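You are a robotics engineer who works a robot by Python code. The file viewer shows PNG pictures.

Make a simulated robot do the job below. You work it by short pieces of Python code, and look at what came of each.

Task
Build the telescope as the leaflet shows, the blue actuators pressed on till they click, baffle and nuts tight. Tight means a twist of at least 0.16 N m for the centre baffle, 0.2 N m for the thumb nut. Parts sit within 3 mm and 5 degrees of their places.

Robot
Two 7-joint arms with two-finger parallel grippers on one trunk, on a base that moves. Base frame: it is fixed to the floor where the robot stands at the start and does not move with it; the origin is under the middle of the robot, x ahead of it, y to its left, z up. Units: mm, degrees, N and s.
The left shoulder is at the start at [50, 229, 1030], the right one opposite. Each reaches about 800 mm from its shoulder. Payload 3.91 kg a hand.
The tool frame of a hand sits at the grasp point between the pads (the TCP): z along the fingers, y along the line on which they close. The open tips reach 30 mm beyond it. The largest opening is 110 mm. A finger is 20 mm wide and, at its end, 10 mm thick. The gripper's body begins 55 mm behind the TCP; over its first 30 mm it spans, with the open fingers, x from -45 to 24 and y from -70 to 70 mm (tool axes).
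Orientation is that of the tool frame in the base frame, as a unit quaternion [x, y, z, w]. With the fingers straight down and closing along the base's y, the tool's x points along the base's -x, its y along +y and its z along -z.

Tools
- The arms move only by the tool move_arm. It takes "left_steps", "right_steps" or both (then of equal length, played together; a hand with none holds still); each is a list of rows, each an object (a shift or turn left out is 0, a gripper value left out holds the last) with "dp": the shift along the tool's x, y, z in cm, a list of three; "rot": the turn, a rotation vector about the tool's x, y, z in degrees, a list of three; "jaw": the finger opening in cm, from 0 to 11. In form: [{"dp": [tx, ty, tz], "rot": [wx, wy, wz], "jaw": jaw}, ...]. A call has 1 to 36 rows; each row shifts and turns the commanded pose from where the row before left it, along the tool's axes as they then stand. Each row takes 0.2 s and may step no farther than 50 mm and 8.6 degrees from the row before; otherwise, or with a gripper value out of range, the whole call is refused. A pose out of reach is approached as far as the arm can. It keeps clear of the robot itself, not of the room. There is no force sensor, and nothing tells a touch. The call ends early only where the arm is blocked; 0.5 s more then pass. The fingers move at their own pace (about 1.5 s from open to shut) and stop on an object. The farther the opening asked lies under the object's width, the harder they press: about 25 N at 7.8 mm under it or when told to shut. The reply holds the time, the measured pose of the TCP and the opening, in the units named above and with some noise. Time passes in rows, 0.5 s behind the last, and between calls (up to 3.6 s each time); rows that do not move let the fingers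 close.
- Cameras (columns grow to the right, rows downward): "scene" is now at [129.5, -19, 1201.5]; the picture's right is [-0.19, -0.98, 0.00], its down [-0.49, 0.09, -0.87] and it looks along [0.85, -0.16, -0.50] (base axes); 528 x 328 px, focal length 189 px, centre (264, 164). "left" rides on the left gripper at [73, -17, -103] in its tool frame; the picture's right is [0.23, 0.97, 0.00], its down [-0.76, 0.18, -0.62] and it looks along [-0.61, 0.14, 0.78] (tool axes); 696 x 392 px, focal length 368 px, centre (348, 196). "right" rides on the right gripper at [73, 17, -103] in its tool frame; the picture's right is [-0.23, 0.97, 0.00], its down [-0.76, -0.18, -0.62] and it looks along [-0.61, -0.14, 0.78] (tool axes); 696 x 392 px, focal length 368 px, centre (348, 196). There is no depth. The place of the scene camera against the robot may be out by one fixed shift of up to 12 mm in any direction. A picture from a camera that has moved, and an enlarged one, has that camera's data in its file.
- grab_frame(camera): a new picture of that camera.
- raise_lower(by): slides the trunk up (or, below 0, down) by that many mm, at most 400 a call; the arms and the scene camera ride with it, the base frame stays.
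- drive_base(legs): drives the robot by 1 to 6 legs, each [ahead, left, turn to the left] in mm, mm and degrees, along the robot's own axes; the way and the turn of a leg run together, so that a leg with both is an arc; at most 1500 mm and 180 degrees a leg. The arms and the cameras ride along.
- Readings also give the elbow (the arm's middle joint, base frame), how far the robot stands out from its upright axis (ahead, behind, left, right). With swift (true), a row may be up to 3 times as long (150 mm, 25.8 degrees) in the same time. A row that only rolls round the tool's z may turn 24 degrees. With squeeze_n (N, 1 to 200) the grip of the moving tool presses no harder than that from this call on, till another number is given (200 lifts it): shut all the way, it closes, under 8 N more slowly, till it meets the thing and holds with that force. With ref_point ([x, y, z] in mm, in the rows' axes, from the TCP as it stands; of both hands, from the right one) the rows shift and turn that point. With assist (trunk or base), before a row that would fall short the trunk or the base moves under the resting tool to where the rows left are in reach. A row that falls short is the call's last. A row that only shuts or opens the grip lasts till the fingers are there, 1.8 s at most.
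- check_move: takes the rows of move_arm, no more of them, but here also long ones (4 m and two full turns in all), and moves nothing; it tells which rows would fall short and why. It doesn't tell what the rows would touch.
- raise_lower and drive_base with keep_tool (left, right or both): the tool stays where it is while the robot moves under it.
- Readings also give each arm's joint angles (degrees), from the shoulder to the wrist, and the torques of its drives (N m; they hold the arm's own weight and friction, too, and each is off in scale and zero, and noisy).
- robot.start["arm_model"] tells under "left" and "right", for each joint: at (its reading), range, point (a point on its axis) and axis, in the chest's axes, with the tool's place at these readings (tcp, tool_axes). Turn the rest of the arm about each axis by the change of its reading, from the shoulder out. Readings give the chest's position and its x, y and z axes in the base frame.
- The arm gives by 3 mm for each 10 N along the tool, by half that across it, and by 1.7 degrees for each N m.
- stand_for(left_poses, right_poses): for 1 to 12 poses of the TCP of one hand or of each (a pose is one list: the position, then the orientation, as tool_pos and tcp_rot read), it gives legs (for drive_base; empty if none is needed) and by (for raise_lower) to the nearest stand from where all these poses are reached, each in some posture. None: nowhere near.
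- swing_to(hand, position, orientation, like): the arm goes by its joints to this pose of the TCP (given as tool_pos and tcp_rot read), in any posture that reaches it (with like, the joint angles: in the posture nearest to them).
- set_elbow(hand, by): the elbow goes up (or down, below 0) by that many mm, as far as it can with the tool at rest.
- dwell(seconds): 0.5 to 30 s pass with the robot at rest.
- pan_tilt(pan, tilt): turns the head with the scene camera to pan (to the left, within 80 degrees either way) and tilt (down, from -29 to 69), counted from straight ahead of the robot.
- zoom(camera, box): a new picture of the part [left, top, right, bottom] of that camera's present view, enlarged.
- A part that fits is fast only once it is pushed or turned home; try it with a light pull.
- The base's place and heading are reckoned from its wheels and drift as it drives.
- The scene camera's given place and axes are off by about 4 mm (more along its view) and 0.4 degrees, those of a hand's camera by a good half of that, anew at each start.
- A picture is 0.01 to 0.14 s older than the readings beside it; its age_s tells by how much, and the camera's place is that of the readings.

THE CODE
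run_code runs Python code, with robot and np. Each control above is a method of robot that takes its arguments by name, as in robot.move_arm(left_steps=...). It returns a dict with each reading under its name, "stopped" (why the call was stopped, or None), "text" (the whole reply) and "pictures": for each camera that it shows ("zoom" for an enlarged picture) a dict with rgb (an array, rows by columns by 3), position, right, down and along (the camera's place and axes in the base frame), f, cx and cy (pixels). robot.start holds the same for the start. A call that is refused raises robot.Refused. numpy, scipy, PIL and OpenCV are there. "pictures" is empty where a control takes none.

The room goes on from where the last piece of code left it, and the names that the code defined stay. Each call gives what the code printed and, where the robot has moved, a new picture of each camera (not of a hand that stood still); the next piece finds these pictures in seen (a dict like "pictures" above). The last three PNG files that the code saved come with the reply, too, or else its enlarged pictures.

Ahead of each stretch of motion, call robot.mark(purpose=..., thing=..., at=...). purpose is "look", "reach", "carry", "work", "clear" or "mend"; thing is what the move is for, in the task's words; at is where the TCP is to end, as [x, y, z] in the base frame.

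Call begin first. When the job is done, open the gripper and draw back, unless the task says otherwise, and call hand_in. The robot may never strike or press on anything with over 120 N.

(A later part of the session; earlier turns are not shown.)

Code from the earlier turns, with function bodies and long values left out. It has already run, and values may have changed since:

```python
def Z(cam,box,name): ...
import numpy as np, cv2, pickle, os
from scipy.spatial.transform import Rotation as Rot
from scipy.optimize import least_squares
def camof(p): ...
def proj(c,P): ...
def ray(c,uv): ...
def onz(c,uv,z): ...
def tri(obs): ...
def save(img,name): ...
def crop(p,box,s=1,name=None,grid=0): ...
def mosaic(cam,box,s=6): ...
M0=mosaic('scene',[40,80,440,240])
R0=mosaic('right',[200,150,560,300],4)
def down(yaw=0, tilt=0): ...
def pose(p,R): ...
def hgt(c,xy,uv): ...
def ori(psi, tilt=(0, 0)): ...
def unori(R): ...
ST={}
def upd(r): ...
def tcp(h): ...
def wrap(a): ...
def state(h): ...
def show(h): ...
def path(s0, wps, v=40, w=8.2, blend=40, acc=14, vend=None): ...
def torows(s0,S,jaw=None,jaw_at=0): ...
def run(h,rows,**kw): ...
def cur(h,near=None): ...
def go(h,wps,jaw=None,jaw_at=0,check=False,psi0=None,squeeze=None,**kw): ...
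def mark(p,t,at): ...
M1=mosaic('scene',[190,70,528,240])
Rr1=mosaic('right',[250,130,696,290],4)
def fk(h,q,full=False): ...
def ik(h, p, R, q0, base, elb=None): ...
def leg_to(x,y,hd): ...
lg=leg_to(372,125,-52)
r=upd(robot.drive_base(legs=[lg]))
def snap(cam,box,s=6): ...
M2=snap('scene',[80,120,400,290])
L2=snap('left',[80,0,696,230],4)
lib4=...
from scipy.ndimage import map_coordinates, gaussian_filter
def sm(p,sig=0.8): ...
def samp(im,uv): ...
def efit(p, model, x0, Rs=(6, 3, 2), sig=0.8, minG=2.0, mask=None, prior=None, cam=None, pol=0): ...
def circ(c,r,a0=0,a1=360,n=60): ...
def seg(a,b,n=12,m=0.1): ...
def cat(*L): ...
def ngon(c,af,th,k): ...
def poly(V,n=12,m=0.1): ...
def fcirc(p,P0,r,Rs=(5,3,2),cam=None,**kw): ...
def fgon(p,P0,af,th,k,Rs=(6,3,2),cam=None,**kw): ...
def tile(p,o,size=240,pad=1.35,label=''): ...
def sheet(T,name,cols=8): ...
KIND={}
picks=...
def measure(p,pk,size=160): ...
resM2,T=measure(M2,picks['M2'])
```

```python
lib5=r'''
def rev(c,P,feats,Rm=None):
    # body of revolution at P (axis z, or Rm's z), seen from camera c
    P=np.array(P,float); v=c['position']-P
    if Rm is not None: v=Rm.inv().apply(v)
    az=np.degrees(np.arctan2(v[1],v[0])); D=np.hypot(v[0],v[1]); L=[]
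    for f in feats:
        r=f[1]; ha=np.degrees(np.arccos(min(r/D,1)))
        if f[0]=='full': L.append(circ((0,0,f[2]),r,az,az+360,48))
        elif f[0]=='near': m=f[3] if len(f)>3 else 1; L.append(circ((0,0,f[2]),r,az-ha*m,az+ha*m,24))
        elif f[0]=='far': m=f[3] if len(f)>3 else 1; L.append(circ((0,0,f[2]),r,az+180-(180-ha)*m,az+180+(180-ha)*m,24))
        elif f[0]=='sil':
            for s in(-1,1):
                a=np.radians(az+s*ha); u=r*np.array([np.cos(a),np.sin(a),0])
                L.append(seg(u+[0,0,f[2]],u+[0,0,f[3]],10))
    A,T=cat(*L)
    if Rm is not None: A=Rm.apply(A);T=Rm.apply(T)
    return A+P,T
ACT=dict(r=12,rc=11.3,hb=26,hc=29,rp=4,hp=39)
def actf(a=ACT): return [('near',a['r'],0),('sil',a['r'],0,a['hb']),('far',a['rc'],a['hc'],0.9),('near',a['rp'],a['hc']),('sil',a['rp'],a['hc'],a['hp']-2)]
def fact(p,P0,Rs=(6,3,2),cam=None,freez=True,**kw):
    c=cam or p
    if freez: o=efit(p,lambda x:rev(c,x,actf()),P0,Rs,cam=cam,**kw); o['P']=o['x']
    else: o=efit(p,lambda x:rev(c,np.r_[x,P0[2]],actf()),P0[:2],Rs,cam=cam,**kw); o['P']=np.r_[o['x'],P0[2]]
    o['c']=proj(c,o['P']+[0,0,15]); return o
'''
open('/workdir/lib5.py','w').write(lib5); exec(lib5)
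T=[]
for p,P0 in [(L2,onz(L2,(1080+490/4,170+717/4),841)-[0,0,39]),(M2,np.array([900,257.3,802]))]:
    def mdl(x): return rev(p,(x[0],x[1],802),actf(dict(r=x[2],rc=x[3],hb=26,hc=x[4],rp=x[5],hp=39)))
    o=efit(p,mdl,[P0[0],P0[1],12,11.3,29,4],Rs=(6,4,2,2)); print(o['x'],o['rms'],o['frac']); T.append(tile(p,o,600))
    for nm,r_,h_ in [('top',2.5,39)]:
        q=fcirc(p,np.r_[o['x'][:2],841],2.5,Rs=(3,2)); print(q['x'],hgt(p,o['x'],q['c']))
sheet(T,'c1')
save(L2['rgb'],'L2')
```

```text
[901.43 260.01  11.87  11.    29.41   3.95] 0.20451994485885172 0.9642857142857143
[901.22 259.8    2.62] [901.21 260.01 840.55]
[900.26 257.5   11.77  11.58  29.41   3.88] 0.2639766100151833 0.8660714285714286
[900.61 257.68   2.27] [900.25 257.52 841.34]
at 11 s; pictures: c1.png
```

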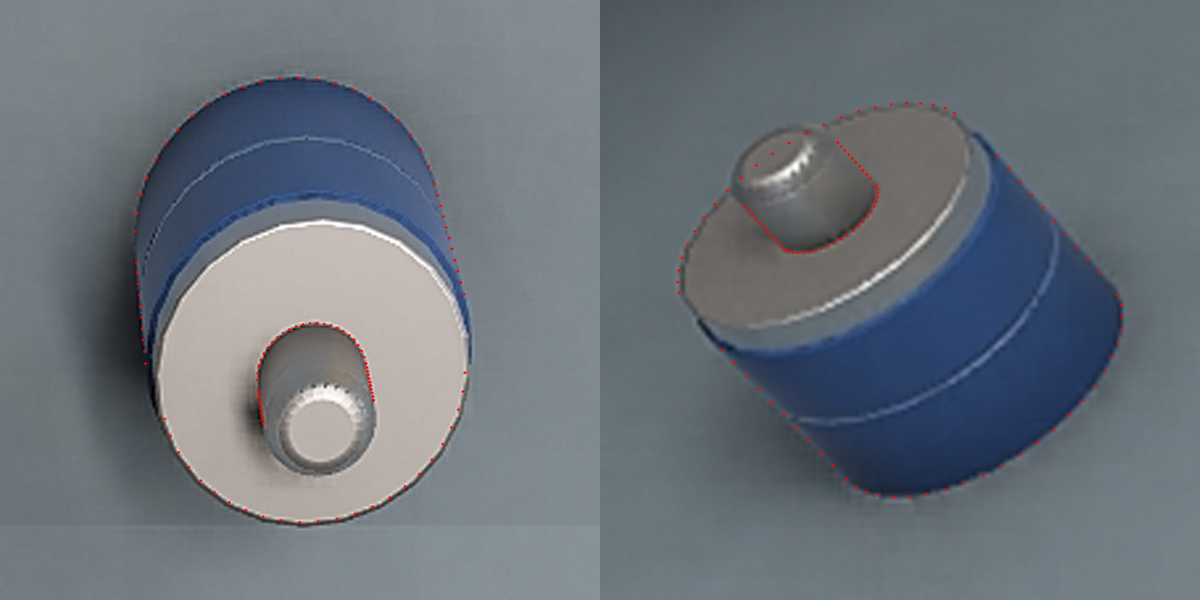

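```python
ACT.update(r=11.9,rc=11.3,hc=29.5,rp=3.95)
for i in range(6): KIND['P%d'%i]=('c',4.3,848)
KIND['C']=('c',2.9,850)
for i in range(3): KIND['S%d'%i]=('g',21.9,864,4)
for i in range(1,7): KIND['A%d'%i]=('a',0,817); KIND['M%d'%i]=('g',57.6,825,6)
for i in range(1,4): KIND['N%d'%i]=('c',3.4,816)
for i in range(3): KIND['H%d'%i]=('c',4.5,812)
KIND['HH']=('c',13,812)
MTH={'M1':5.6,'M2':30,'M3':-15.2,'M4':28.3,'M6':7.6}
def meas1(p,k,P0,Rs=(6,3,2),cam=None):
    kd=KIND[k]
    if kd[0]=='c': return fcirc(p,P0,kd[1],Rs=Rs,cam=cam)
    if kd[0]=='a':
        o=fact(p,np.array(P0)-[0,0,15],Rs=Rs,freez=False,cam=cam); o['P']=o['P']+[0,0,15]; return o
    if kd[3]==4: return fgon(p,P0,kd[1],0,4,Rs=Rs,cam=cam)
    os_=[fgon(p,P0,kd[1],th,6,Rs=Rs,cam=cam) for th in ([MTH[k]] if k in MTH else np.arange(0,60,10))]
    return max(os_,key=lambda o:o['n'])
picks['M2'].update({'A1':(135,772),'A2':(429,521),'A6':(409,381),'A4':(1537,210),'A5':(1791,352)})
picks['M0']={'P0':(1261,460),'P1':(1224,502),'P2':(1282,540),'P3':(1381,530),'P4':(1409,485),'P5':(1349,452),'C':(1317,490),'S0':(1291,397),'S1':(1164,533),'S2':(1495,501),
 'A1':(758,479),'A3':(1589,297),'A4':(1833,395),'A5':(1998,511),'M1':(871,505),'M2':(823,402),'M3':(1716,604),'M4':(1975,442),'M5':(1766,319),'M6':(1628,353),'N1':(991,579),'N2':(1791,536),'N3':(799,351),'B':(1586,375),'D':(1772,457),'H0':(235,759),'H1':(683,626),'H2':(475,547),'HH':(475,633)}
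picks['M1']={'P0':(992,538),'P1':(942,575),'P2':(997,636),'P3':(1113,660),'P4':(1160,616),'P5':(1095,556),'C':(1049,590),'S0':(1044,476),'S1':(877,592),'S2':(1267,671),
 'A1':(517,422),'A2':(684,398),'A6':(711,339),'A3':(1470,430),'A4':(1838,664),'M1':(605,473),'M2':(580,359),'M3':(1545,891),'M5':(1759,519),'M6':(1508,518),'N1':(695,578),'N2':(1691,833),'N3':(566,302),'B':(1448,556),'D':(1697,724),'H0':(151,549),'H1':(440,541),'H2':(308,423),'HH':(301,498)}
picks['R0']={'M3':(875,258),'N2':(680,408)}
picks['R1']={'M3':(650,228),'N2':(472,376),'N1':(1640,257),'S2':(952,376),'P3':(1107,331),'A5':(160,430)}
picks['L2']={'A1':(1196,300),'M2':(615,320),'N3':(172,652),'H2':(2120,88),'H0':(2310,768),'HH':(1957,615),'H1':None}
picks['L2']={'A1':(1196,300),'M2':(615,320),'N3':(172,652),'H2':(2120,88),'H0':(2310,768),'HH':(1957,615)}
PICS={'M0':M0,'M1':M1,'M2':M2,'R0':R0,'R1':Rr1,'L2':L2}
OBS={};T=[]
for nm,p in PICS.items():
    OBS[nm]={}
    for k,uv in picks[nm].items():
        o=meas1(p,k,onz(p,uv,KIND[k][2]),Rs=(3,2,2) if KIND[k][0]=='c' and KIND[k][1]<6 and nm[0]=='M' else (7,4,2))
        OBS[nm][k]=o; T.append(tile(p,o,110,label=nm+k))
        if nm[0]!='M' or k[0] in 'AH': print(nm,k,o['x'],'%.2f %.2f'%(o['rms'],o['frac']))
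sheet(T,'c1',14)
```

```text
M0 A1 [896.9  255.88] 0.23 0.97
M0 A3 [1142.44 -459.42] 0.30 0.65
M0 A4 [ 883.33 -567.69] 0.18 0.84
M0 A5 [ 694.78 -574.  ] 0.27 0.88
M0 H0 [648.48 441.43   3.92] 0.22 1.00
M0 H1 [725.9  259.38   3.9 ] 0.17 1.00
M0 H2 [845.33 417.09   3.82] 0.21 1.00
M0 HH [739.81 372.66  13.35] 0.31 0.98
M1 A1 [901.3  253.71] 0.18 0.91
M1 A2 [987.2  134.64] 0.24 0.92
M1 A6 [1111.53  131.9 ] 0.22 0.80
M1 A3 [1145.72 -463.52] 0.29 0.81
M1 A4 [ 885.65 -571.77] 0.24 0.88
M1 H0 [651.71 439.82   3.85] 0.13 1.00
M1 H1 [729.28 256.99   3.93] 0.15 1.00
M1 H2 [849.58 415.41   3.76] 0.12 1.00
M1 HH [743.39 370.77  13.41] 0.24 1.00
M2 A1 [900.35 257.6 ] 0.31 0.85
M2 A2 [985.98 138.92] 0.29 0.86
M2 A6 [1109.48  136.11] 0.30 0.90
M2 A4 [ 885.61 -566.95] 0.18 0.81
M2 A5 [ 697.19 -573.6 ] 0.32 0.92
R0 M3 [ 623.21 -330.95   57.69  -15.39] 0.19 0.86
R0 N2 [ 696.8  -420.74    3.43] 0.25 1.00
R1 M3 [ 622.5  -332.77   57.51  -15.47] 0.24 0.85
R1 N2 [ 695.55 -422.4     3.46] 0.24 1.00
R1 N1 [740.42  82.15   3.34] 0.26 1.00
R1 S2 [ 696.66 -220.78   21.98   -0.18] 0.21 1.00
R1 P3 [ 702.09 -152.52    4.52] 0.33 1.00
R1 A5 [ 697.5 -575.2] 0.28 0.90
L2 A1 [901.43 260.  ] 0.23 0.76
L2 M2 [1011.3   233.29   57.47   30.07] 0.10 0.42
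L2 N3 [1148.89  285.69    3.43] 0.44 0.88
L2 H2 [727.81 263.     3.99] 0.21 0.93
L2 H0 [650.45 445.82   3.95] 0.27 1.00
L2 HH [741.9  376.67  13.43] 0.21 0.92
at 11 s; pictures: c1.png
```

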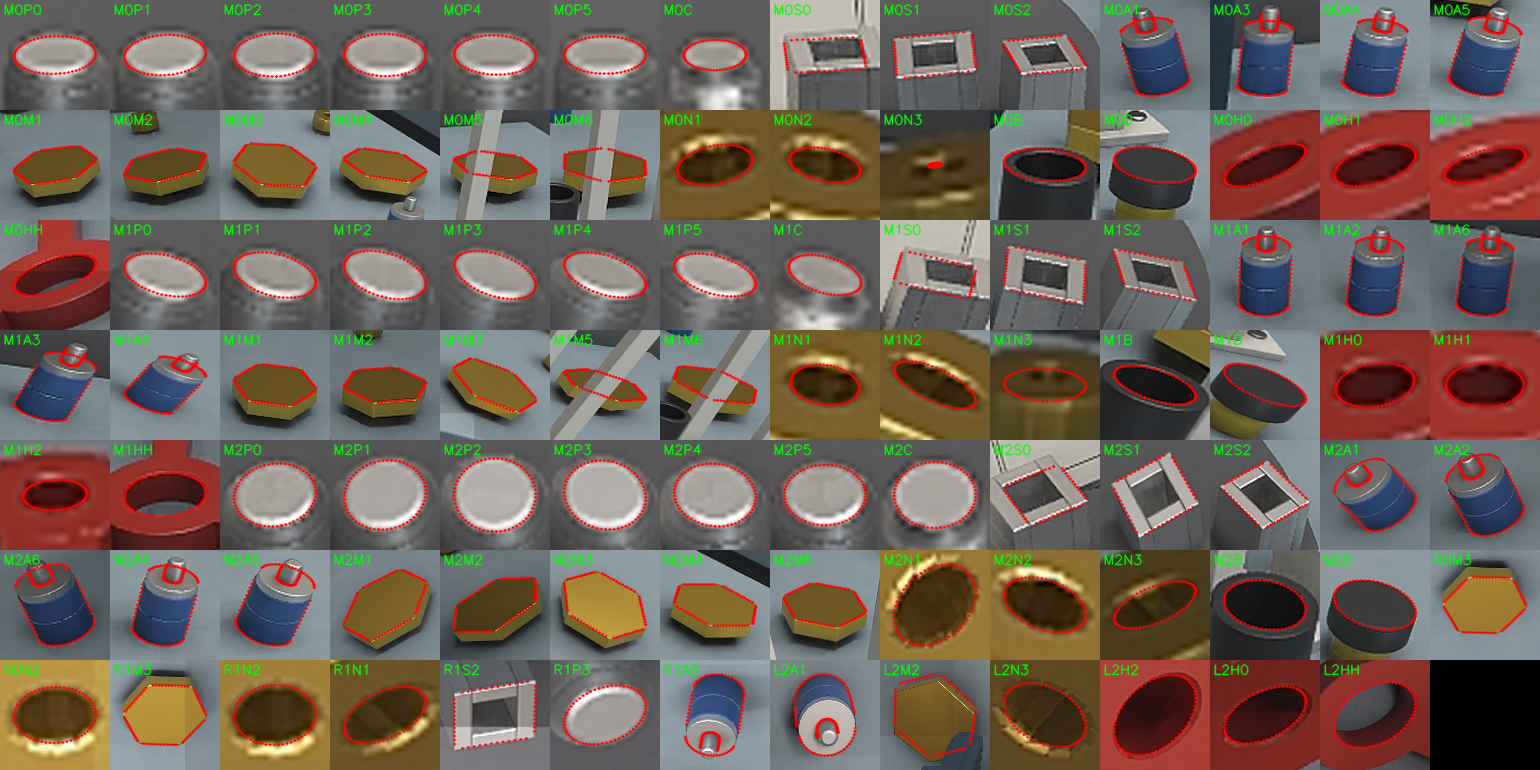

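```python
lib6=r'''
from scipy.sparse import lil_matrix
def Rof(c):
    M=np.stack([c['right'],c['down'],c['along']],1); U,_,V=np.linalg.svd(M); return U@V
def rv(v): return Rot.from_rotvec(v,degrees=True).as_matrix()
def mkcam(c,pos,M):
    q=camof(c); q['position']=pos; q['right'],q['down'],q['along']=M[:,0],M[:,1],M[:,2]; return q
def corr(p,cal=None,nz=None):
    # camera of picture p in the frame of the readings, with the mount corrections
    cal=cal or CAL; d=cal[p['cam']]; M=Rof(p); pos=p['position']+M@d[:3]
    if p['cam']=='scene':
        hd=p['st']['robot x, y, heading'][2]; pos=pos+rv([0,0,hd])@cal['shift']
    M=M@rv(d[3:6])
    if nz is not None: pos=pos+nz[:3]; M=rv(nz[3:6])@M
    return mkcam(p,pos,M)
PIV=np.array([750.,-120,830])
def r2w(s,P): return (np.asarray(P,float)-PIV)@rv(s[3:6]).T+PIV+s[:3]
def w2r(s,P): return (np.asarray(P,float)-PIV-s[:3])@rv(s[3:6])+PIV
def wcam(p,cal=None,nz=None):
    cal=cal or CAL; c=corr(p,cal,nz); s=cal['stand%d'%p['stand']]
    return mkcam(c,r2w(s,c['position']),rv(s[3:6])@Rof(c))
def zgroup(k): return k if k in('C','B','D') else k[0]
def BA(verbose=True):
    global CAL,LM
    blocks={};x0=[];sg=[];mu=[]
    def add(n,init,sig,mean=None):
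        blocks[n]=slice(len(x0),len(x0)+len(init)); x0.extend(init); sg.extend(sig); mu.extend(mean if mean is not None else [0]*len(init))
    g=lambda n,k: list(CAL.get(n,np.zeros(k)))
    add('scene',g('scene',6),[2.5,2.5,4,.3,.3,.3]); add('shift',g('shift',3),[6,6,6])
    for h in('left','right'): add(h,g(h,6),[1.5,1.5,2,.2,.2,.2])
    for s in sorted({p['stand'] for p in PICS.values()}):
        add('stand%d'%s,g('stand%d'%s,6),[1e-3]*6 if s==REF else [10,10,.3,.03,.03,1.])
    for nm,p in PICS.items(): add('n'+nm,g('n'+nm,6),[.3,.3,.3,.06,.06,.06])
    names=sorted({k for o in OBS.values() for k in o})
    for k in names:
        P=LM.get(k); 
        if P is None: P=[o[k]['P'] for o in OBS.values() if k in o][0]
        add('L'+k,list(P[:2]),[1e3,1e3],list(P[:2]))
        if 'Z'+zgroup(k) not in blocks: add('Z'+zgroup(k),[P[2]],[20],[P[2]])
    x0=np.array(x0,float);sg=np.array(sg,float);mu=np.array(mu,float)
    def res_pic(x,nm):
        cal={n:x[s] for n,s in blocks.items() if n[0] not in 'LZn'}
        p=PICS[nm]; c=wcam(p,cal,x[blocks['n'+nm]]); ks=list(OBS[nm])
        P=np.array([np.r_[x[blocks['L'+k]],x[blocks['Z'+zgroup(k)]]] for k in ks]); uv=np.array([OBS[nm][k]['c'] for k in ks])
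        mmpp=((P-c['position'])@c['along'])/c['f']
        return ((proj(c,P)-uv)/np.hypot(0.4,0.12/mmpp)[:,None]).ravel()
    def deps(nm):
        p=PICS[nm]; b=[p['cam'],'stand%d'%p['stand'],'n'+nm]+(['shift'] if p['cam']=='scene' else [])+['L'+k for k in OBS[nm]]+list({'Z'+zgroup(k) for k in OBS[nm]})
        return np.concatenate([np.arange(len(x0))[blocks[n]] for n in b])
    x=x0.copy(); nms=[n for n in PICS if OBS.get(n)]
    for it in range(6):
        H=np.diag(1/sg**2); b=-(x-mu)/sg**2
        for nm in nms:
            r=res_pic(x,nm); d=deps(nm); J=np.zeros((len(r),len(d)))
            for i,j in enumerate(d):
                y=x.copy(); y[j]+=1e-3; J[:,i]=(res_pic(y,nm)-r)/1e-3
            w=1/(1+(r/2.5)**2) if it>1 else np.ones(len(r))
            H[np.ix_(d,d)]+=J.T@(w[:,None]*J); b[d]-=J.T@(w*r)
        x=x+np.linalg.solve(H,b)
    sd=np.sqrt(np.diag(np.linalg.inv(H)))
    CAL={n:x[s].copy() for n,s in blocks.items() if n[0] not in 'LZ'}
    LM.update({k:np.r_[x[blocks['L'+k]],x[blocks['Z'+zgroup(k)]]] for k in names})
    for n,s in blocks.items():
        if n[0] not in 'LnZ' or (verbose and n[0]=='Z'): print(n,x[s],'+-',sd[s])
    for nm in (nms if verbose else nms[-3:]):
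        r=res_pic(x,nm).reshape(-1,2); e=np.linalg.norm(r,axis=1)
        print(nm,'rms %.2f'%np.sqrt(np.mean(r**2)),CAL['n'+nm],[(k,round(float(v),1)) for k,v in zip(OBS[nm],e) if v>3])
'''
open('/workdir/lib6.py','w').write(lib6); exec(lib6)
for nm,k in [('M0','S0'),('M0','N3'),('M1','S0'),('M1','N3'),('M2','S0'),('L2','M2')]: OBS[nm].pop(k,None)
o=fgon(L2,(1012.5,237.5,825),57.5,30,6); print(o['x'],o['frac']); 
if o['frac']>0.7: OBS['L2']['M2']=o
for nm,cam,stand in [('M0','scene',0),('M1','scene',0),('R0','right',0),('R1','right',0),('M2','scene',1),('L2','left',1)]:
    PICS[nm]['cam']=cam;PICS[nm]['stand']=stand
    if 'st' not in PICS[nm]: PICS[nm]['st']={'robot x, y, heading':[0.3,-2.8,0.1]}
CAL={};LM={};REF=1
BA()
for k,v in LM.items(): print(k,v,end='; ')
```

```text
[1014.36  237.98   56.78   30.04] 0.7638888888888888
scene [-0.69 -1.81  6.11 -0.08 -0.09  0.05] +- [1.01 2.11 1.68 0.06 0.1  0.08]
shift [-3.07  0.51  1.87] +- [1.75 1.76 2.8 ]
left [-0.82 -0.57 -0.78 -0.02 -0.04  0.03] +- [1.39 1.33 1.67 0.17 0.12 0.12]
right [-0.24 -0.74 -0.59  0.13  0.27 -0.11] +- [1.42 1.34 1.54 0.13 0.11 0.11]
stand0 [ 5.15  2.14  0.02  0.   -0.    0.03] +- [1.58 1.43 0.27 0.03 0.03 0.08]
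stand1 [-0. -0. -0.  0.  0. -0.] +- [0. 0. 0. 0. 0. 0.]
ZA [818.54] +- [1.88]
ZB [900.43] +- [1.79]
ZC [850.8] +- [1.89]
ZD [836.42] +- [1.9]
ZH [814.78] +- [1.88]
ZM [826.14] +- [1.88]
ZN [818.85] +- [1.93]
ZP [848.64] +- [1.84]
ZS [864.4] +- [1.81]
M0 rms 66.42 [ 0.02 -0.07  0.14  0.01 -0.02 -0.01] [('B', 4.9), ('H2', 488.0)]
M1 rms 54.99 [ 0.02  0.07 -0.11 -0.01 -0.01 -0.  ] [('H2', 404.1)]
M2 rms 0.24 [-0.03  0.03 -0.02  0.01  0.01  0.02] []
R0 rms 0.22 [-0.03 -0.12 -0.04 -0.03  0.02 -0.03] []
R1 rms 0.25 [-0.    0.12  0.03  0.05 -0.01  0.05] []
L2 rms 0.16 [ 0.03 -0.04 -0.    0.   -0.   -0.  ] []
A1 [902.24 258.49 818.54]; A2 [987.33 140.28 818.54]; A3 [1143.43 -452.4   818.54]; A4 [ 886.5  -560.37  818.54]; A5 [ 699.66 -567.24  818.54]; A6 [1110.18  137.59  818.54]; B [ 789.53 -302.92  900.43]; C [ 756.3  -116.28  850.8 ]; D [ 768.59 -438.51  836.42]; H0 [653.54 442.49 814.78]; H1 [730.19 261.07 814.78]; H2 [730.1  261.15 814.78]; HH [744.14 373.88 814.78]; M1 [836.48 171.54 826.14]; M2 [1014.76  236.53  826.14]; M3 [ 624.81 -326.7   826.14]; M4 [ 782.44 -609.66  826.14]; M5 [1045.72 -587.06  826.14]; M6 [ 989.91 -427.63  826.14]; N1 [739.72  87.51 818.85]; N2 [ 696.29 -415.33  818.85]; N3 [1147.61  283.33  818.85]; P0 [807.84 -86.42 848.64]; P1 [756.01 -56.48 848.64]; P2 [704.16 -86.3  848.64]; P3 [ 704.11 -146.1   848.64]; P4 [ 755.82 -175.97  848.64]; P5 [ 807.72 -146.17  848.64]; S1 [699.41 -17.82 864.4 ]; S2 [ 699.08 -214.57  864.4 ];
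at 11 s; pictures: none, as the robot has not moved
```

```python
OBS['L2']['H1']=OBS['L2'].pop('H2'); LM['H2']=np.array([849,418,815.]); BA(False)
print(LM['H2'],LM['A1'])
STAND=1
def snap(cam,box,s=6):
    p=mosaic(cam,box,s); p['cam']=cam; p['stand']=STAND; p['st']={k:(list(v) if isinstance(v,list) else v) for k,v in ST.items() if k!='arm_model'}; return p
def W2R(P): return w2r(CAL['stand%d'%STAND],P)
def R2W(P): return r2w(CAL['stand%d'%STAND],P)
a=W2R(LM['A1'])
mark('reach','first actuator',[a[0],a[1],842])
go('left',[(a[0],a[1],950,-105),(a[0],a[1],890,-105)],jaw=46,blend=30)
L3=snap('left',[60,0,696,250],4); save(L3['rgb'][::2,::2],'c1')
```

```text
scene [-0.69 -1.82  6.1  -0.08 -0.08  0.06] +- [1.   2.11 1.68 0.06 0.1  0.08]
shift [-3.1   0.58  1.9 ] +- [1.71 1.73 2.79]
left [-0.84 -0.58 -0.9  -0.03 -0.03  0.02] +- [1.38 1.33 1.67 0.16 0.12 0.11]
right [-0.23 -0.75 -0.69  0.13  0.28 -0.11] +- [1.42 1.34 1.53 0.13 0.11 0.11]
stand0 [ 5.27  2.16  0.02  0.   -0.    0.03] +- [1.54 1.41 0.27 0.03 0.03 0.08]
stand1 [-0. -0. -0.  0. -0. -0.] +- [0. 0. 0. 0. 0. 0.]
R0 rms 0.19 [-0.03 -0.12 -0.04 -0.03  0.02 -0.03] []
R1 rms 0.20 [-0.01  0.12  0.04  0.05 -0.01  0.05] []
L2 rms 0.16 [ 0.03 -0.04  0.    0.   -0.   -0.  ] []
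[849.07 418.16 814.95] [902.23 258.48 818.68]
left t 12.9 p [899.7 259.  889.7] psi -105.11 tilt [-0.09 -0.07] w 46.2 q [94.6, 117.8, -96.9, 124.3, -93.4, 88.8, -46.4] elb [725.5, 505.7, 1090.2] tq [0.26, -0.75, 7.12, -0.81, 0.07, 0.06, -0.11] stop None
at 13 s; pictures: scene, left, c1.png
```

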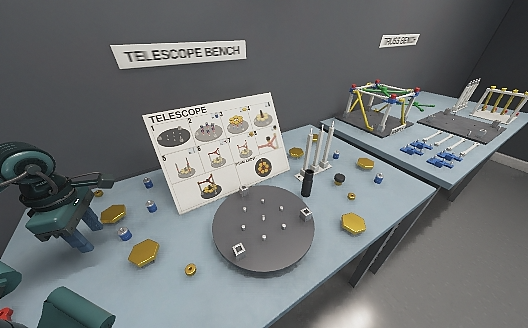

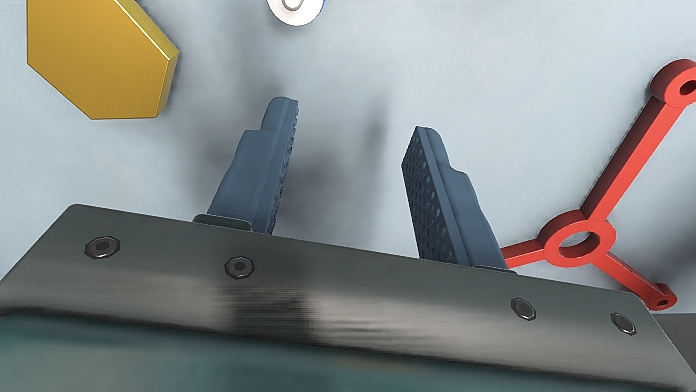

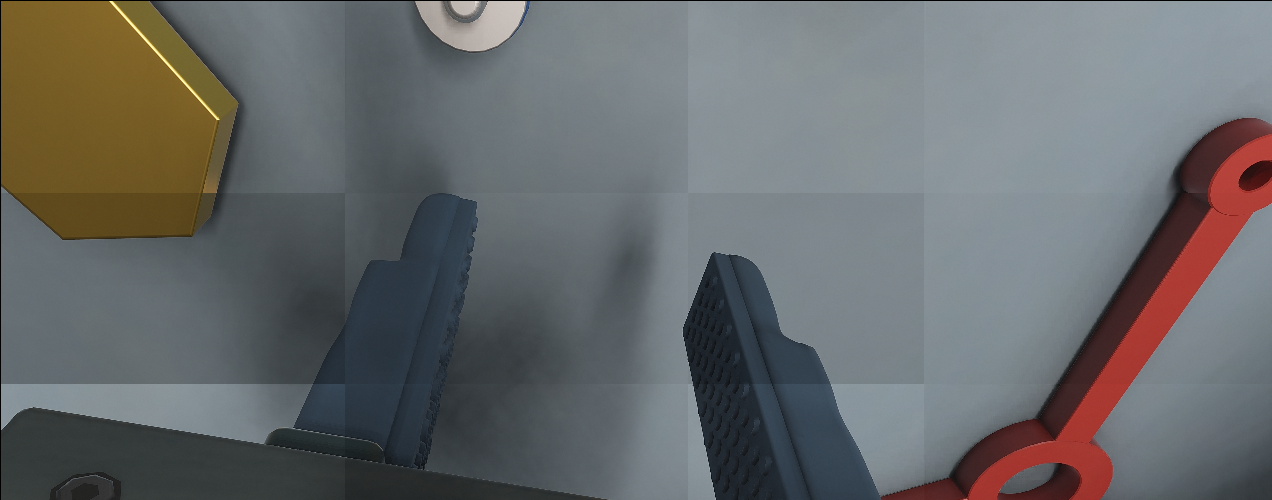

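```python
M3=snap('scene',[80,120,400,290]); save(M3['rgb'],'M3')
c=wcam(M3)
o=fact(M3,onz(c,((125-80)*6,(234-120)*6),818.5)-[0,0,15],Rs=(10,5,2),cam=c,freez=False); print(o['P'],o['frac'],'was',LM['A1'])
for k in LM:
    if k in OBS['M2'] and k!='A1':
        q=meas1(M3,k,LM[k],Rs=(3,2),cam=c); print(k,(q['P']-LM[k])[:2],round(q['frac'],2),end='; ')
```

```text
[921.36 211.04 803.5 ] 0.7589285714285714 was [902.23 258.48 818.68]
A2 [ 0.55 -0.23] 0.91; A4 [ 0.19 -1.12] 0.83; A5 [-0.17 -0.98] 0.93; A6 [ 0.81 -0.27] 0.88; B [ 0.12 -0.81] 1.0; C [-0.04 -0.52] 1.0; D [ 0.03 -0.94] 0.82; M1 [-0.28 -0.39] 0.93; M2 [ 0.38 -0.19] 0.92; M3 [-0.12 -0.62] 0.83; M4 [-0.25 -0.6 ] 0.89; M6 [ 0.41 -1.33] 0.83; N1 [-0.04 -0.22] 0.98; N2 [-0.07 -0.59] 1.0; N3 [0.86 0.03] 1.0; P0 [ 0.02 -0.41] 1.0; P1 [-0.07 -0.36] 1.0; P2 [-0.12 -0.38] 1.0; P3 [-0.15 -0.33] 1.0; P4 [ 0.   -0.48] 1.0; P5 [ 0.03 -0.53] 1.0; S1 [-0.09 -0.31] 1.0; S2 [-0.05 -0.48] 1.0;
at 13 s; pictures: M3.png
```

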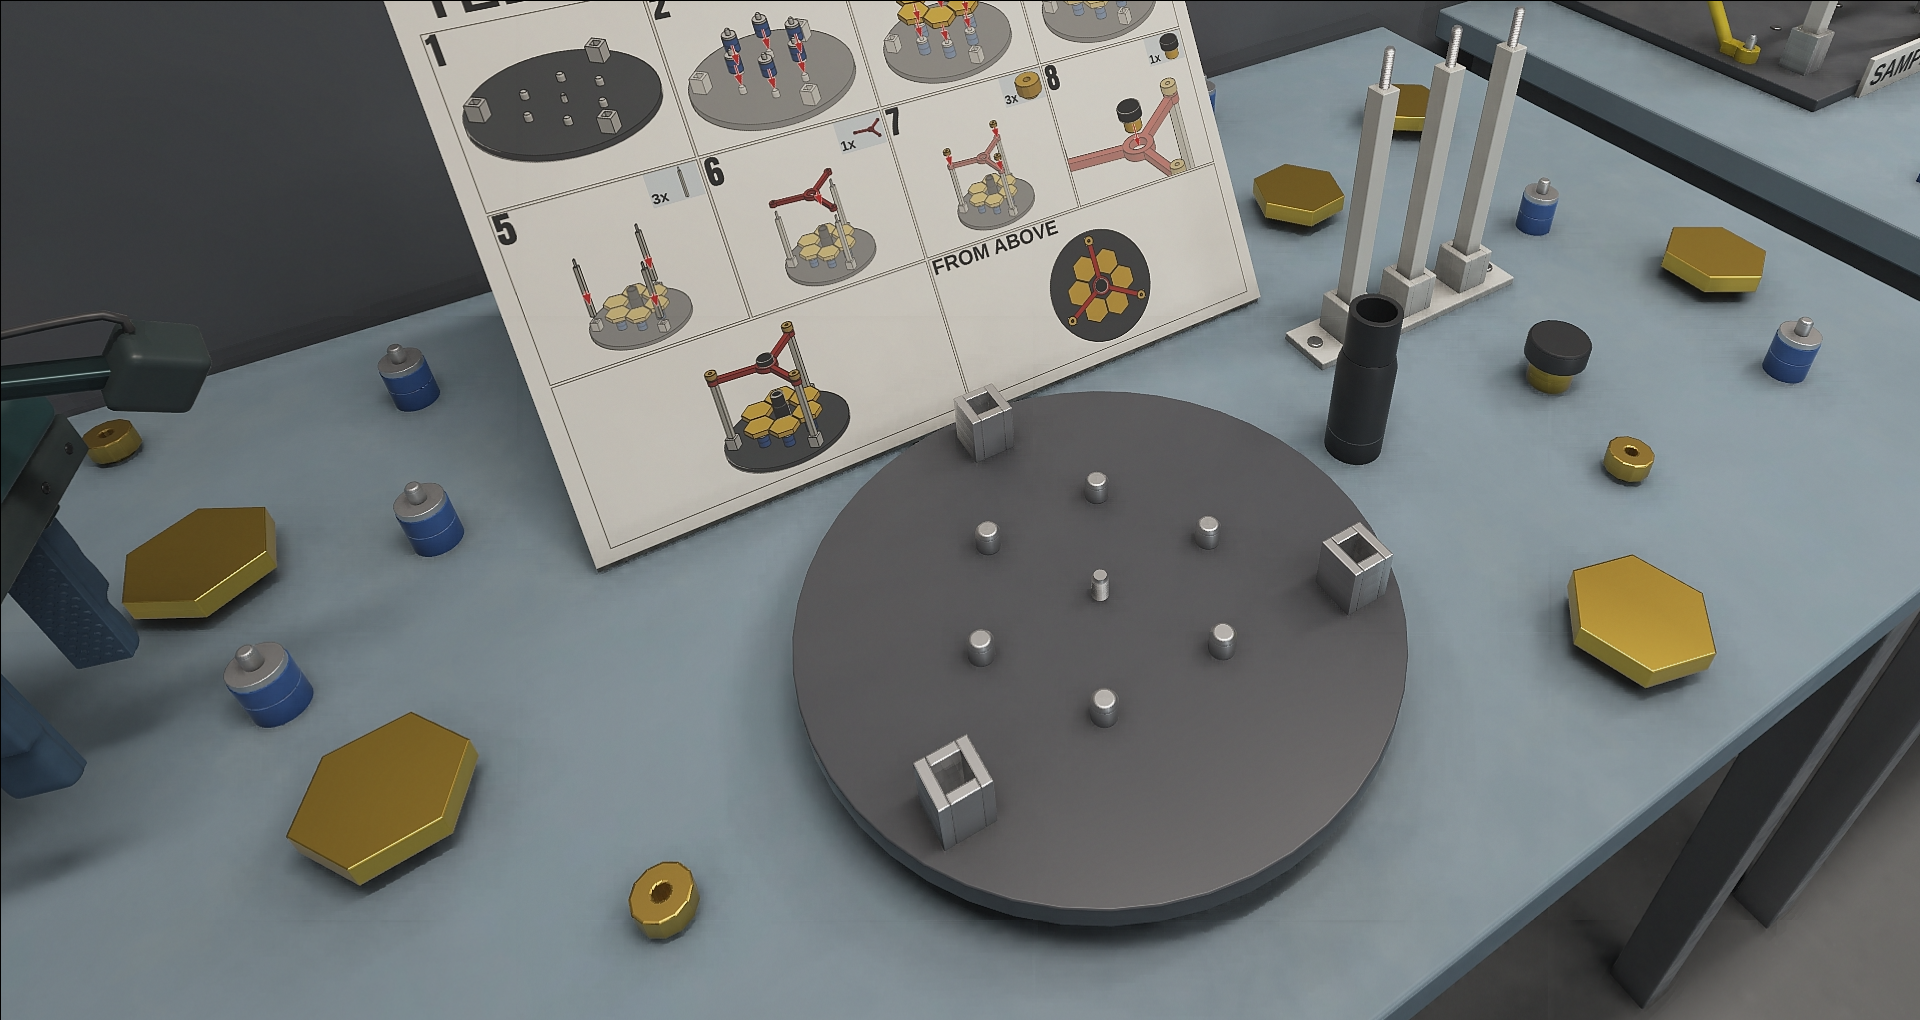

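```python
r=robot.grab_frame(camera='left'); print(r['text'],r.keys()); p=r['pictures']['left']; print(p['position'],L3['position'],p['age_s'])
P,R=tcp('left'); print(R.inv().apply(L3['position']-P), R.inv().apply(L2['position']-P))
P2=np.array(L2['st']['left_tool_pos']);R2=Rot.from_quat(L2['st']['left_tcp_rot']); print(R2.inv().apply(L2['position']-P2), R2.inv().as_matrix()@Rof(L2)*100, R.inv().as_matrix()@Rof(L3)*100)
print(ST['chest position'],ST['robot x, y, heading'],M3['position'],M2['position'])
```

```text
taken dict_keys(['stopped', 'text', 'taken', 'pictures'])
[897.5 183.3 994.3] [897.5 183.3 994.3] 0.099
[  73.78  -17.78 -104.48] [ 104.96  -28.41 -214.33]
[  73.7   -16.29 -103.11] [[ 22.8  -76.19 -60.62]
 [ 97.37  17.96  14.04]
 [  0.19 -62.22  78.28]] [[ 22.94 -76.18 -60.58]
 [ 97.33  17.93  14.3 ]
 [ -0.04 -62.25  78.27]]
[371.5, 128.4, 1099.4] [372.3, 126.3, -52.1] [ 473.1   53.8 1260.4] [ 473.1   53.7 1261. ]
at 13 s; pictures: none, as the robot has not moved
```

```python
def addobs(nm,p,keys,Rs=(10,5,3,2),minfrac=0.4,size=200,extra=None):
    PICS[nm]=p; OBS[nm]={}; c=wcam(p); T=[]
    for k in keys:
        o=meas1(p,k,LM[k],Rs=Rs,cam=c); print(k,o['x'],(o['P']-LM[k])[:2],'%.2f %.2f'%(o['rms'],o['frac']))
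        if o['frac']>minfrac: OBS[nm][k]=o
        T.append(tile(p,o,size,label=k))
    return T
KIND['HH']=('c',13.4,815)
for i in range(3): KIND['H%d'%i]=('c',3.95,815)
T=addobs('L3',L3,['HH','H0','H1','M2'],Rs=(16,8,4,2),size=300); sheet(T,'c1')
c=wcam(L3); o=fcirc(L3,(921.4,211,833),11.3,Rs=(14,6,2),cam=c); print(o['x'],o['frac'])
```

```text
HH [743.53 374.1   13.8 ] [-0.59  0.26] 0.29 0.60
H0 [653.52 442.42   3.95] [0. 0.] 99.00 0.00
H1 [729.25 260.64   3.96] [-0.89 -0.43] 0.17 0.78
M2 [1013.82  234.82   56.27   29.8 ] [-0.92 -1.71] 0.27 0.54
[920.28 209.6   11.01] 0.45
at 13 s; pictures: c1.png
```

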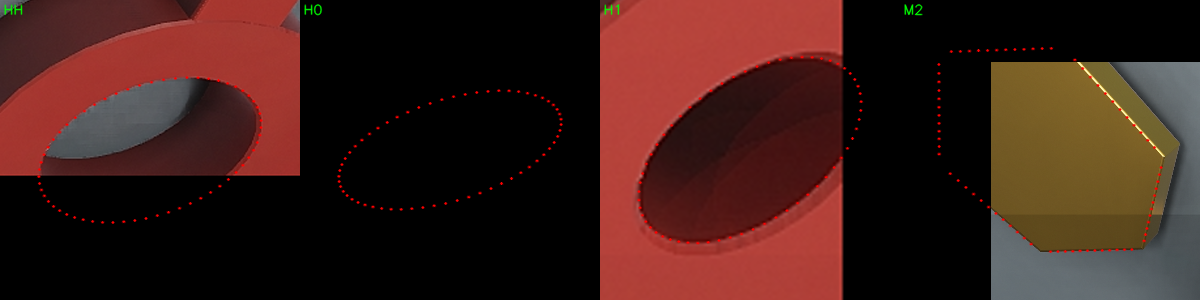

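```python
OBS['L3'].pop('M2',None); OBS['L3'].pop('HH',None)
mark('mend','first actuator, which stands 5 cm from where it was seen',[921,210.5,842])
go('left',[(921,210.5,886,-105),(921,210.5,842,-105)],v=22,acc=9,blend=12)
L4=snap('left',[200,40,500,250],6)
c=corr(L4); o=fact(L4,W2R([921.3,210.8,803.5]),Rs=(25,12,5,2),cam=c); print(o['x'],o['rms'],o['frac'])
P,R=tcp('left'); print('in tool',R.inv().apply(o['P']-P))
sheet([tile(L4,o,700,pad=1.8)],'c1')
```

```text
left t 14.4 p [923.5 210.2 841.1] psi -105.11 tilt [-0.09 -0.07] w 46.2 q [89.5, 105.3, -102.8, 118.0, -96.2, 78.1, -39.8] elb [785.6, 468.8, 1096.4] tq [2.94, 0.94, 6.53, -0.52, -0.07, -0.06, -0.04] stop None
[921.95 210.08 800.72] 0.31162103791650936 0.9017857142857143
in tool [ 0.47  1.53 40.38]
at 14 s; pictures: scene, left, c1.png
```

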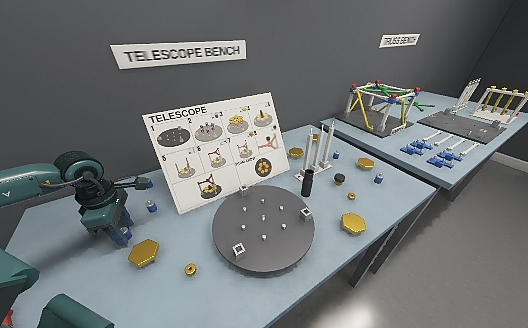

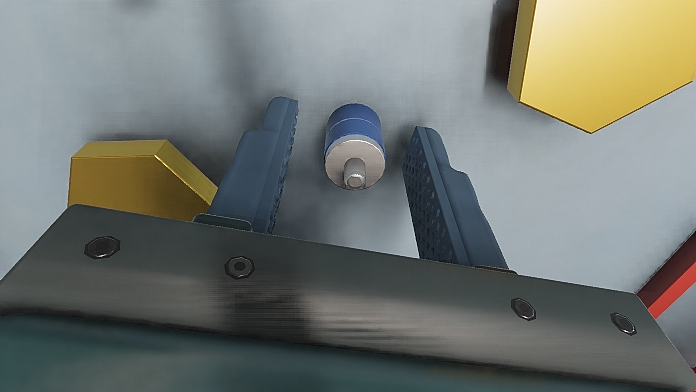

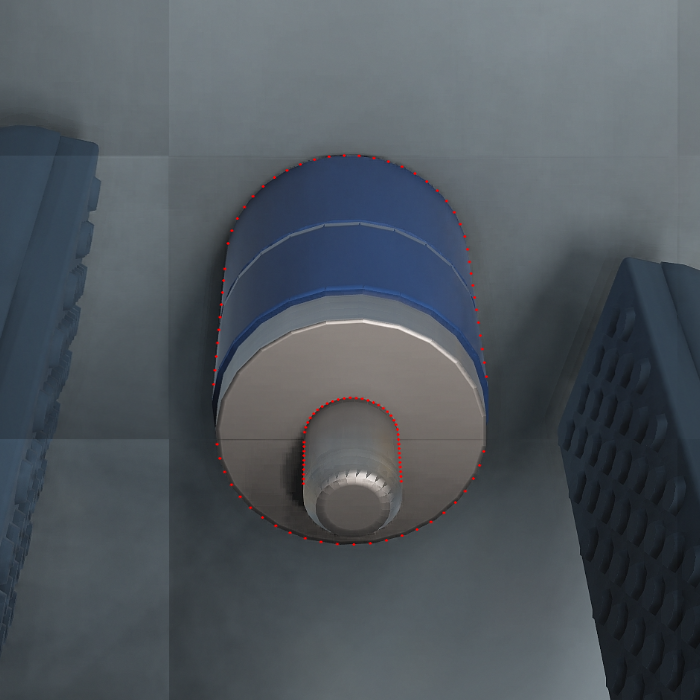

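```python
CMD={'left':np.array([923.0,210.2,842.0,-105.05,-0.05,-0.05])}
CLOG=[]
def sync(h): CMD[h]=cur(h,CMD[h][3] if h in CMD else None)
def go(h,wps,jaw=None,jaw_at=0,check=False,squeeze=None,pre=(),post=(),quiet=False,**kw):
    s0=CMD[h].copy()
    S=path(s0,wps,**kw); rows=list(pre)+torows(s0,S,jaw,jaw_at)+list(post)
    c=robot.check_move(**{h+'_steps':rows[:36]})['text']
    if check or 'every row is in reach' not in c:
        print(len(rows),'rows:',c); return None
    r=run(h,rows,**({} if squeeze is None else {'squeeze_n':squeeze})); CMD[h]=S[-1].copy()
    e=cur(h,CMD[h][3])-CMD[h]; CLOG.append((h,CMD[h].copy(),e))
    if not quiet: show(h)
    print('  rows',len(rows),'read-cmd',e); return r
def grip(h,jaw,squeeze=None):
    r=run(h,[{'jaw':jaw/10}],**({} if squeeze is None else {'squeeze_n':squeeze})); show(h); return r
mark('reach','first actuator',CMD['left'])
grip('left',0)
L5=snap('left',[270,70,440,220],6)
c=corr(L5); o=fact(L5,o['P'],Rs=(25,12,5,2),cam=c); print(o['x'],o['rms'],o['frac'])
P,R=tcp('left'); print('in tool',R.inv().apply(o['P']-P))
sheet([tile(L5,o,500,pad=1.8)],'c1')
```

```text
left t 15.2 p [923.5 210.2 840.9] psi -105.11 tilt [-0.09 -0.07] w 22.9 q [89.5, 105.3, -102.9, 118.1, -96.3, 78.0, -39.7] elb [785.6, 468.8, 1096.4] tq [3.25, 0.68, 7.0, -0.36, -0.01, -0.01, -0.09] stop None
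[923.3  209.81 800.89] 0.40411584551204477 0.8035714285714286
in tool [ 0.38  0.16 40.01]
at 15 s; pictures: scene, left, c1.png
```

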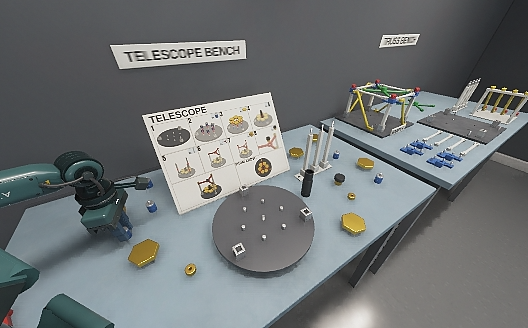

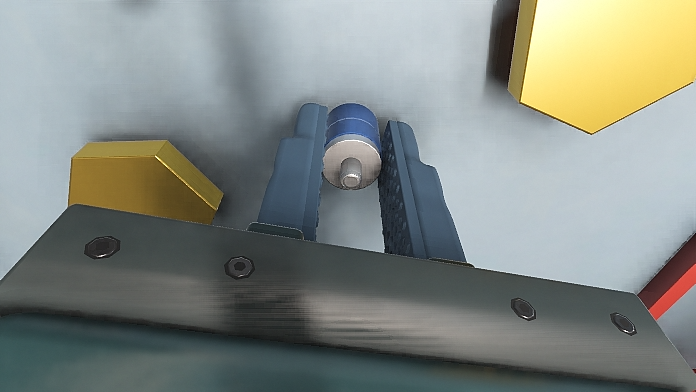

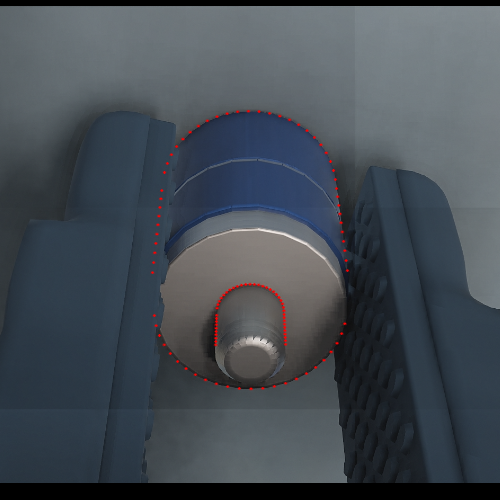

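```python
t=W2R(LM['P0'])
mark('carry','first actuator',[t[0],t[1],875])
go('left',[(923,210,915,-100),(850,90,945,-55),(t[0],t[1],940,0),(t[0],t[1],917,0)],blend=[30,80,20])
L6=snap('left',[60,0,660,260],6); save(L6['rgb'][::3,::3],'c1')
```

```text
left t 19.0 p [809.9 -86.9 917. ] psi 0.23 tilt [0.23 0.12] w 22.9 q [95.1, 50.1, -94.8, 107.9, -86.9, 88.3, 109.8] elb [890.6, 200.8, 1115.9] tq [13.95, 0.45, 7.98, -1.0, 0.05, 0.07, -0.11] stop None
  rows 16 read-cmd [ 2.06 -0.55  0.    0.23  0.23  0.12]
at 19 s; pictures: scene, left, c1.png
```

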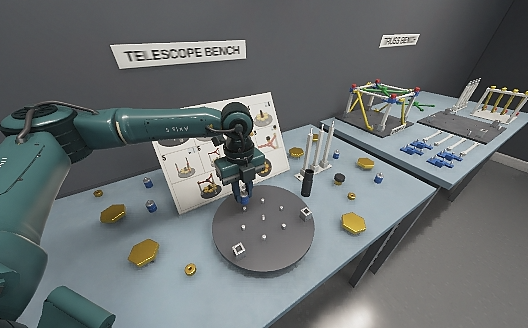

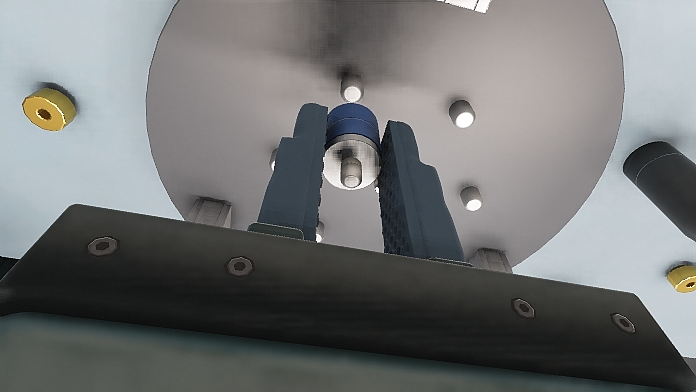

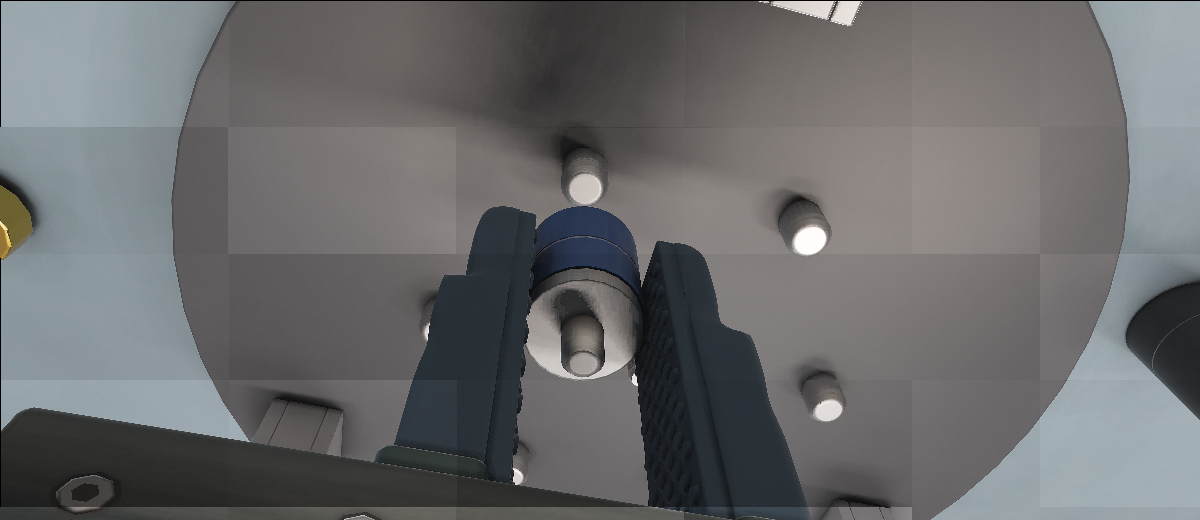

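```python
lib7=r'''
def mosaic(cam,box,s=6):
    W,H=(528,328) if cam=='scene' else (696,392)
    l,t,r,b=[int(round(v)) for v in box]; l=max(l,0);t=max(t,0);r=min(r,W);b=min(b,H)
    full=robot.grab_frame(camera=cam)['pictures'][cam]; F=full['rgb'].astype(np.float32)
    out=np.zeros((int((b-t)*s),int((r-l)*s),3),np.float32); wt=np.zeros(out.shape[:2],np.float32)+1e-6
    tw,th=W/s,H/s
    nx=max(1,int(np.ceil((r-l-6)/(tw-6)))); ny=max(1,int(np.ceil((b-t-6)/(th-6))))
    xs=np.linspace(l,r-tw,nx) if nx>1 else [(l+r-tw)/2]; ys=np.linspace(t,b-th,ny) if ny>1 else [(t+b-th)/2]
    base=camof(full); base['f']=full['f']*s; base['cx']=(W/2-l)*s; base['cy']=(H/2-t)*s
    fe=np.minimum.outer(np.minimum(np.arange(H)+.5,H-.5-np.arange(H)),np.minimum(np.arange(W)+.5,W-.5-np.arange(W))).clip(0,30).astype(np.float32)**2
    for y in ys:
        for x in xs:
            x0=float(np.clip(x,0,W-tw)); y0=float(np.clip(y,0,H-th))
            p=robot.zoom(camera=cam,box=[x0,y0,x0+tw,y0+th])['pictures']['zoom']
            im=p['rgb'].astype(np.float32)
            ref=F[int(y0):int(y0+th),int(x0):int(x0+tw)]
            g=np.median(cv2.resize(ref,(16,9),interpolation=cv2.INTER_AREA).mean(2)/(cv2.resize(im,(16,9),interpolation=cv2.INTER_AREA).mean(2)+1e-3))
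            k=base['f']/p['f']
            M=np.array([[k,0,base['cx']-k*p['cx']+0.5*k-0.5],[0,k,base['cy']-k*p['cy']+0.5*k-0.5]])
            sz=(out.shape[1],out.shape[0])
            w=cv2.warpAffine(im*g,M,sz,flags=cv2.INTER_LINEAR,borderMode=cv2.BORDER_REPLICATE); m=cv2.warpAffine(fe,M,sz)
            out+=w*m[...,None]; wt+=m
    base['rgb']=np.clip(out/wt[...,None],0,255).astype(np.uint8)
    return base
def snap(cam,box,s=6):
    p=mosaic(cam,box,s); p['cam']=cam; p['stand']=STAND; p['st']={k:(list(v) if isinstance(v,list) else v) for k,v in ST.items() if k!='arm_model'}
    p['cmd']={h:v.copy() for h,v in CMD.items()}; return p
'''
open('/workdir/lib7.py','w').write(lib7); exec(lib7)
L6=snap('left',[10,40,660,240],6)
S6=snap('scene',[200,150,330,275],6)
T=addobs('L6',L6,['P0','P5','P4','N1'],Rs=(16,8,4,2),size=250)
c=wcam(L6); P,R=tcp('left')
o=fact(L6,P+R.apply([0.4,0.1,40]),Rs=(16,8,4,2),cam=c); print(o['x'],o['rms'],o['frac'],R.inv().apply(o['P']-P)); T.append(tile(L6,o,250))
sheet(T,'c1'); save(S6['rgb'],'c2')
```

```text
P0 [809.94 -86.33   3.71] [2.1  0.02] 0.56 0.17
P5 [ 811.53 -145.99    4.31] [3.8 0.1] 0.41 0.57
P4 [ 760.31 -175.11    2.61] [4.48 0.78] 99.00 0.00
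N1 [737.4   88.89   4.18] [-2.34  1.34] 0.50 0.35
[808.02 -86.98 875.31] 0.30805026694185544 0.39285714285714285 [-1.79  0.24 41.69]
at 19 s; pictures: c1.png, c2.png
```

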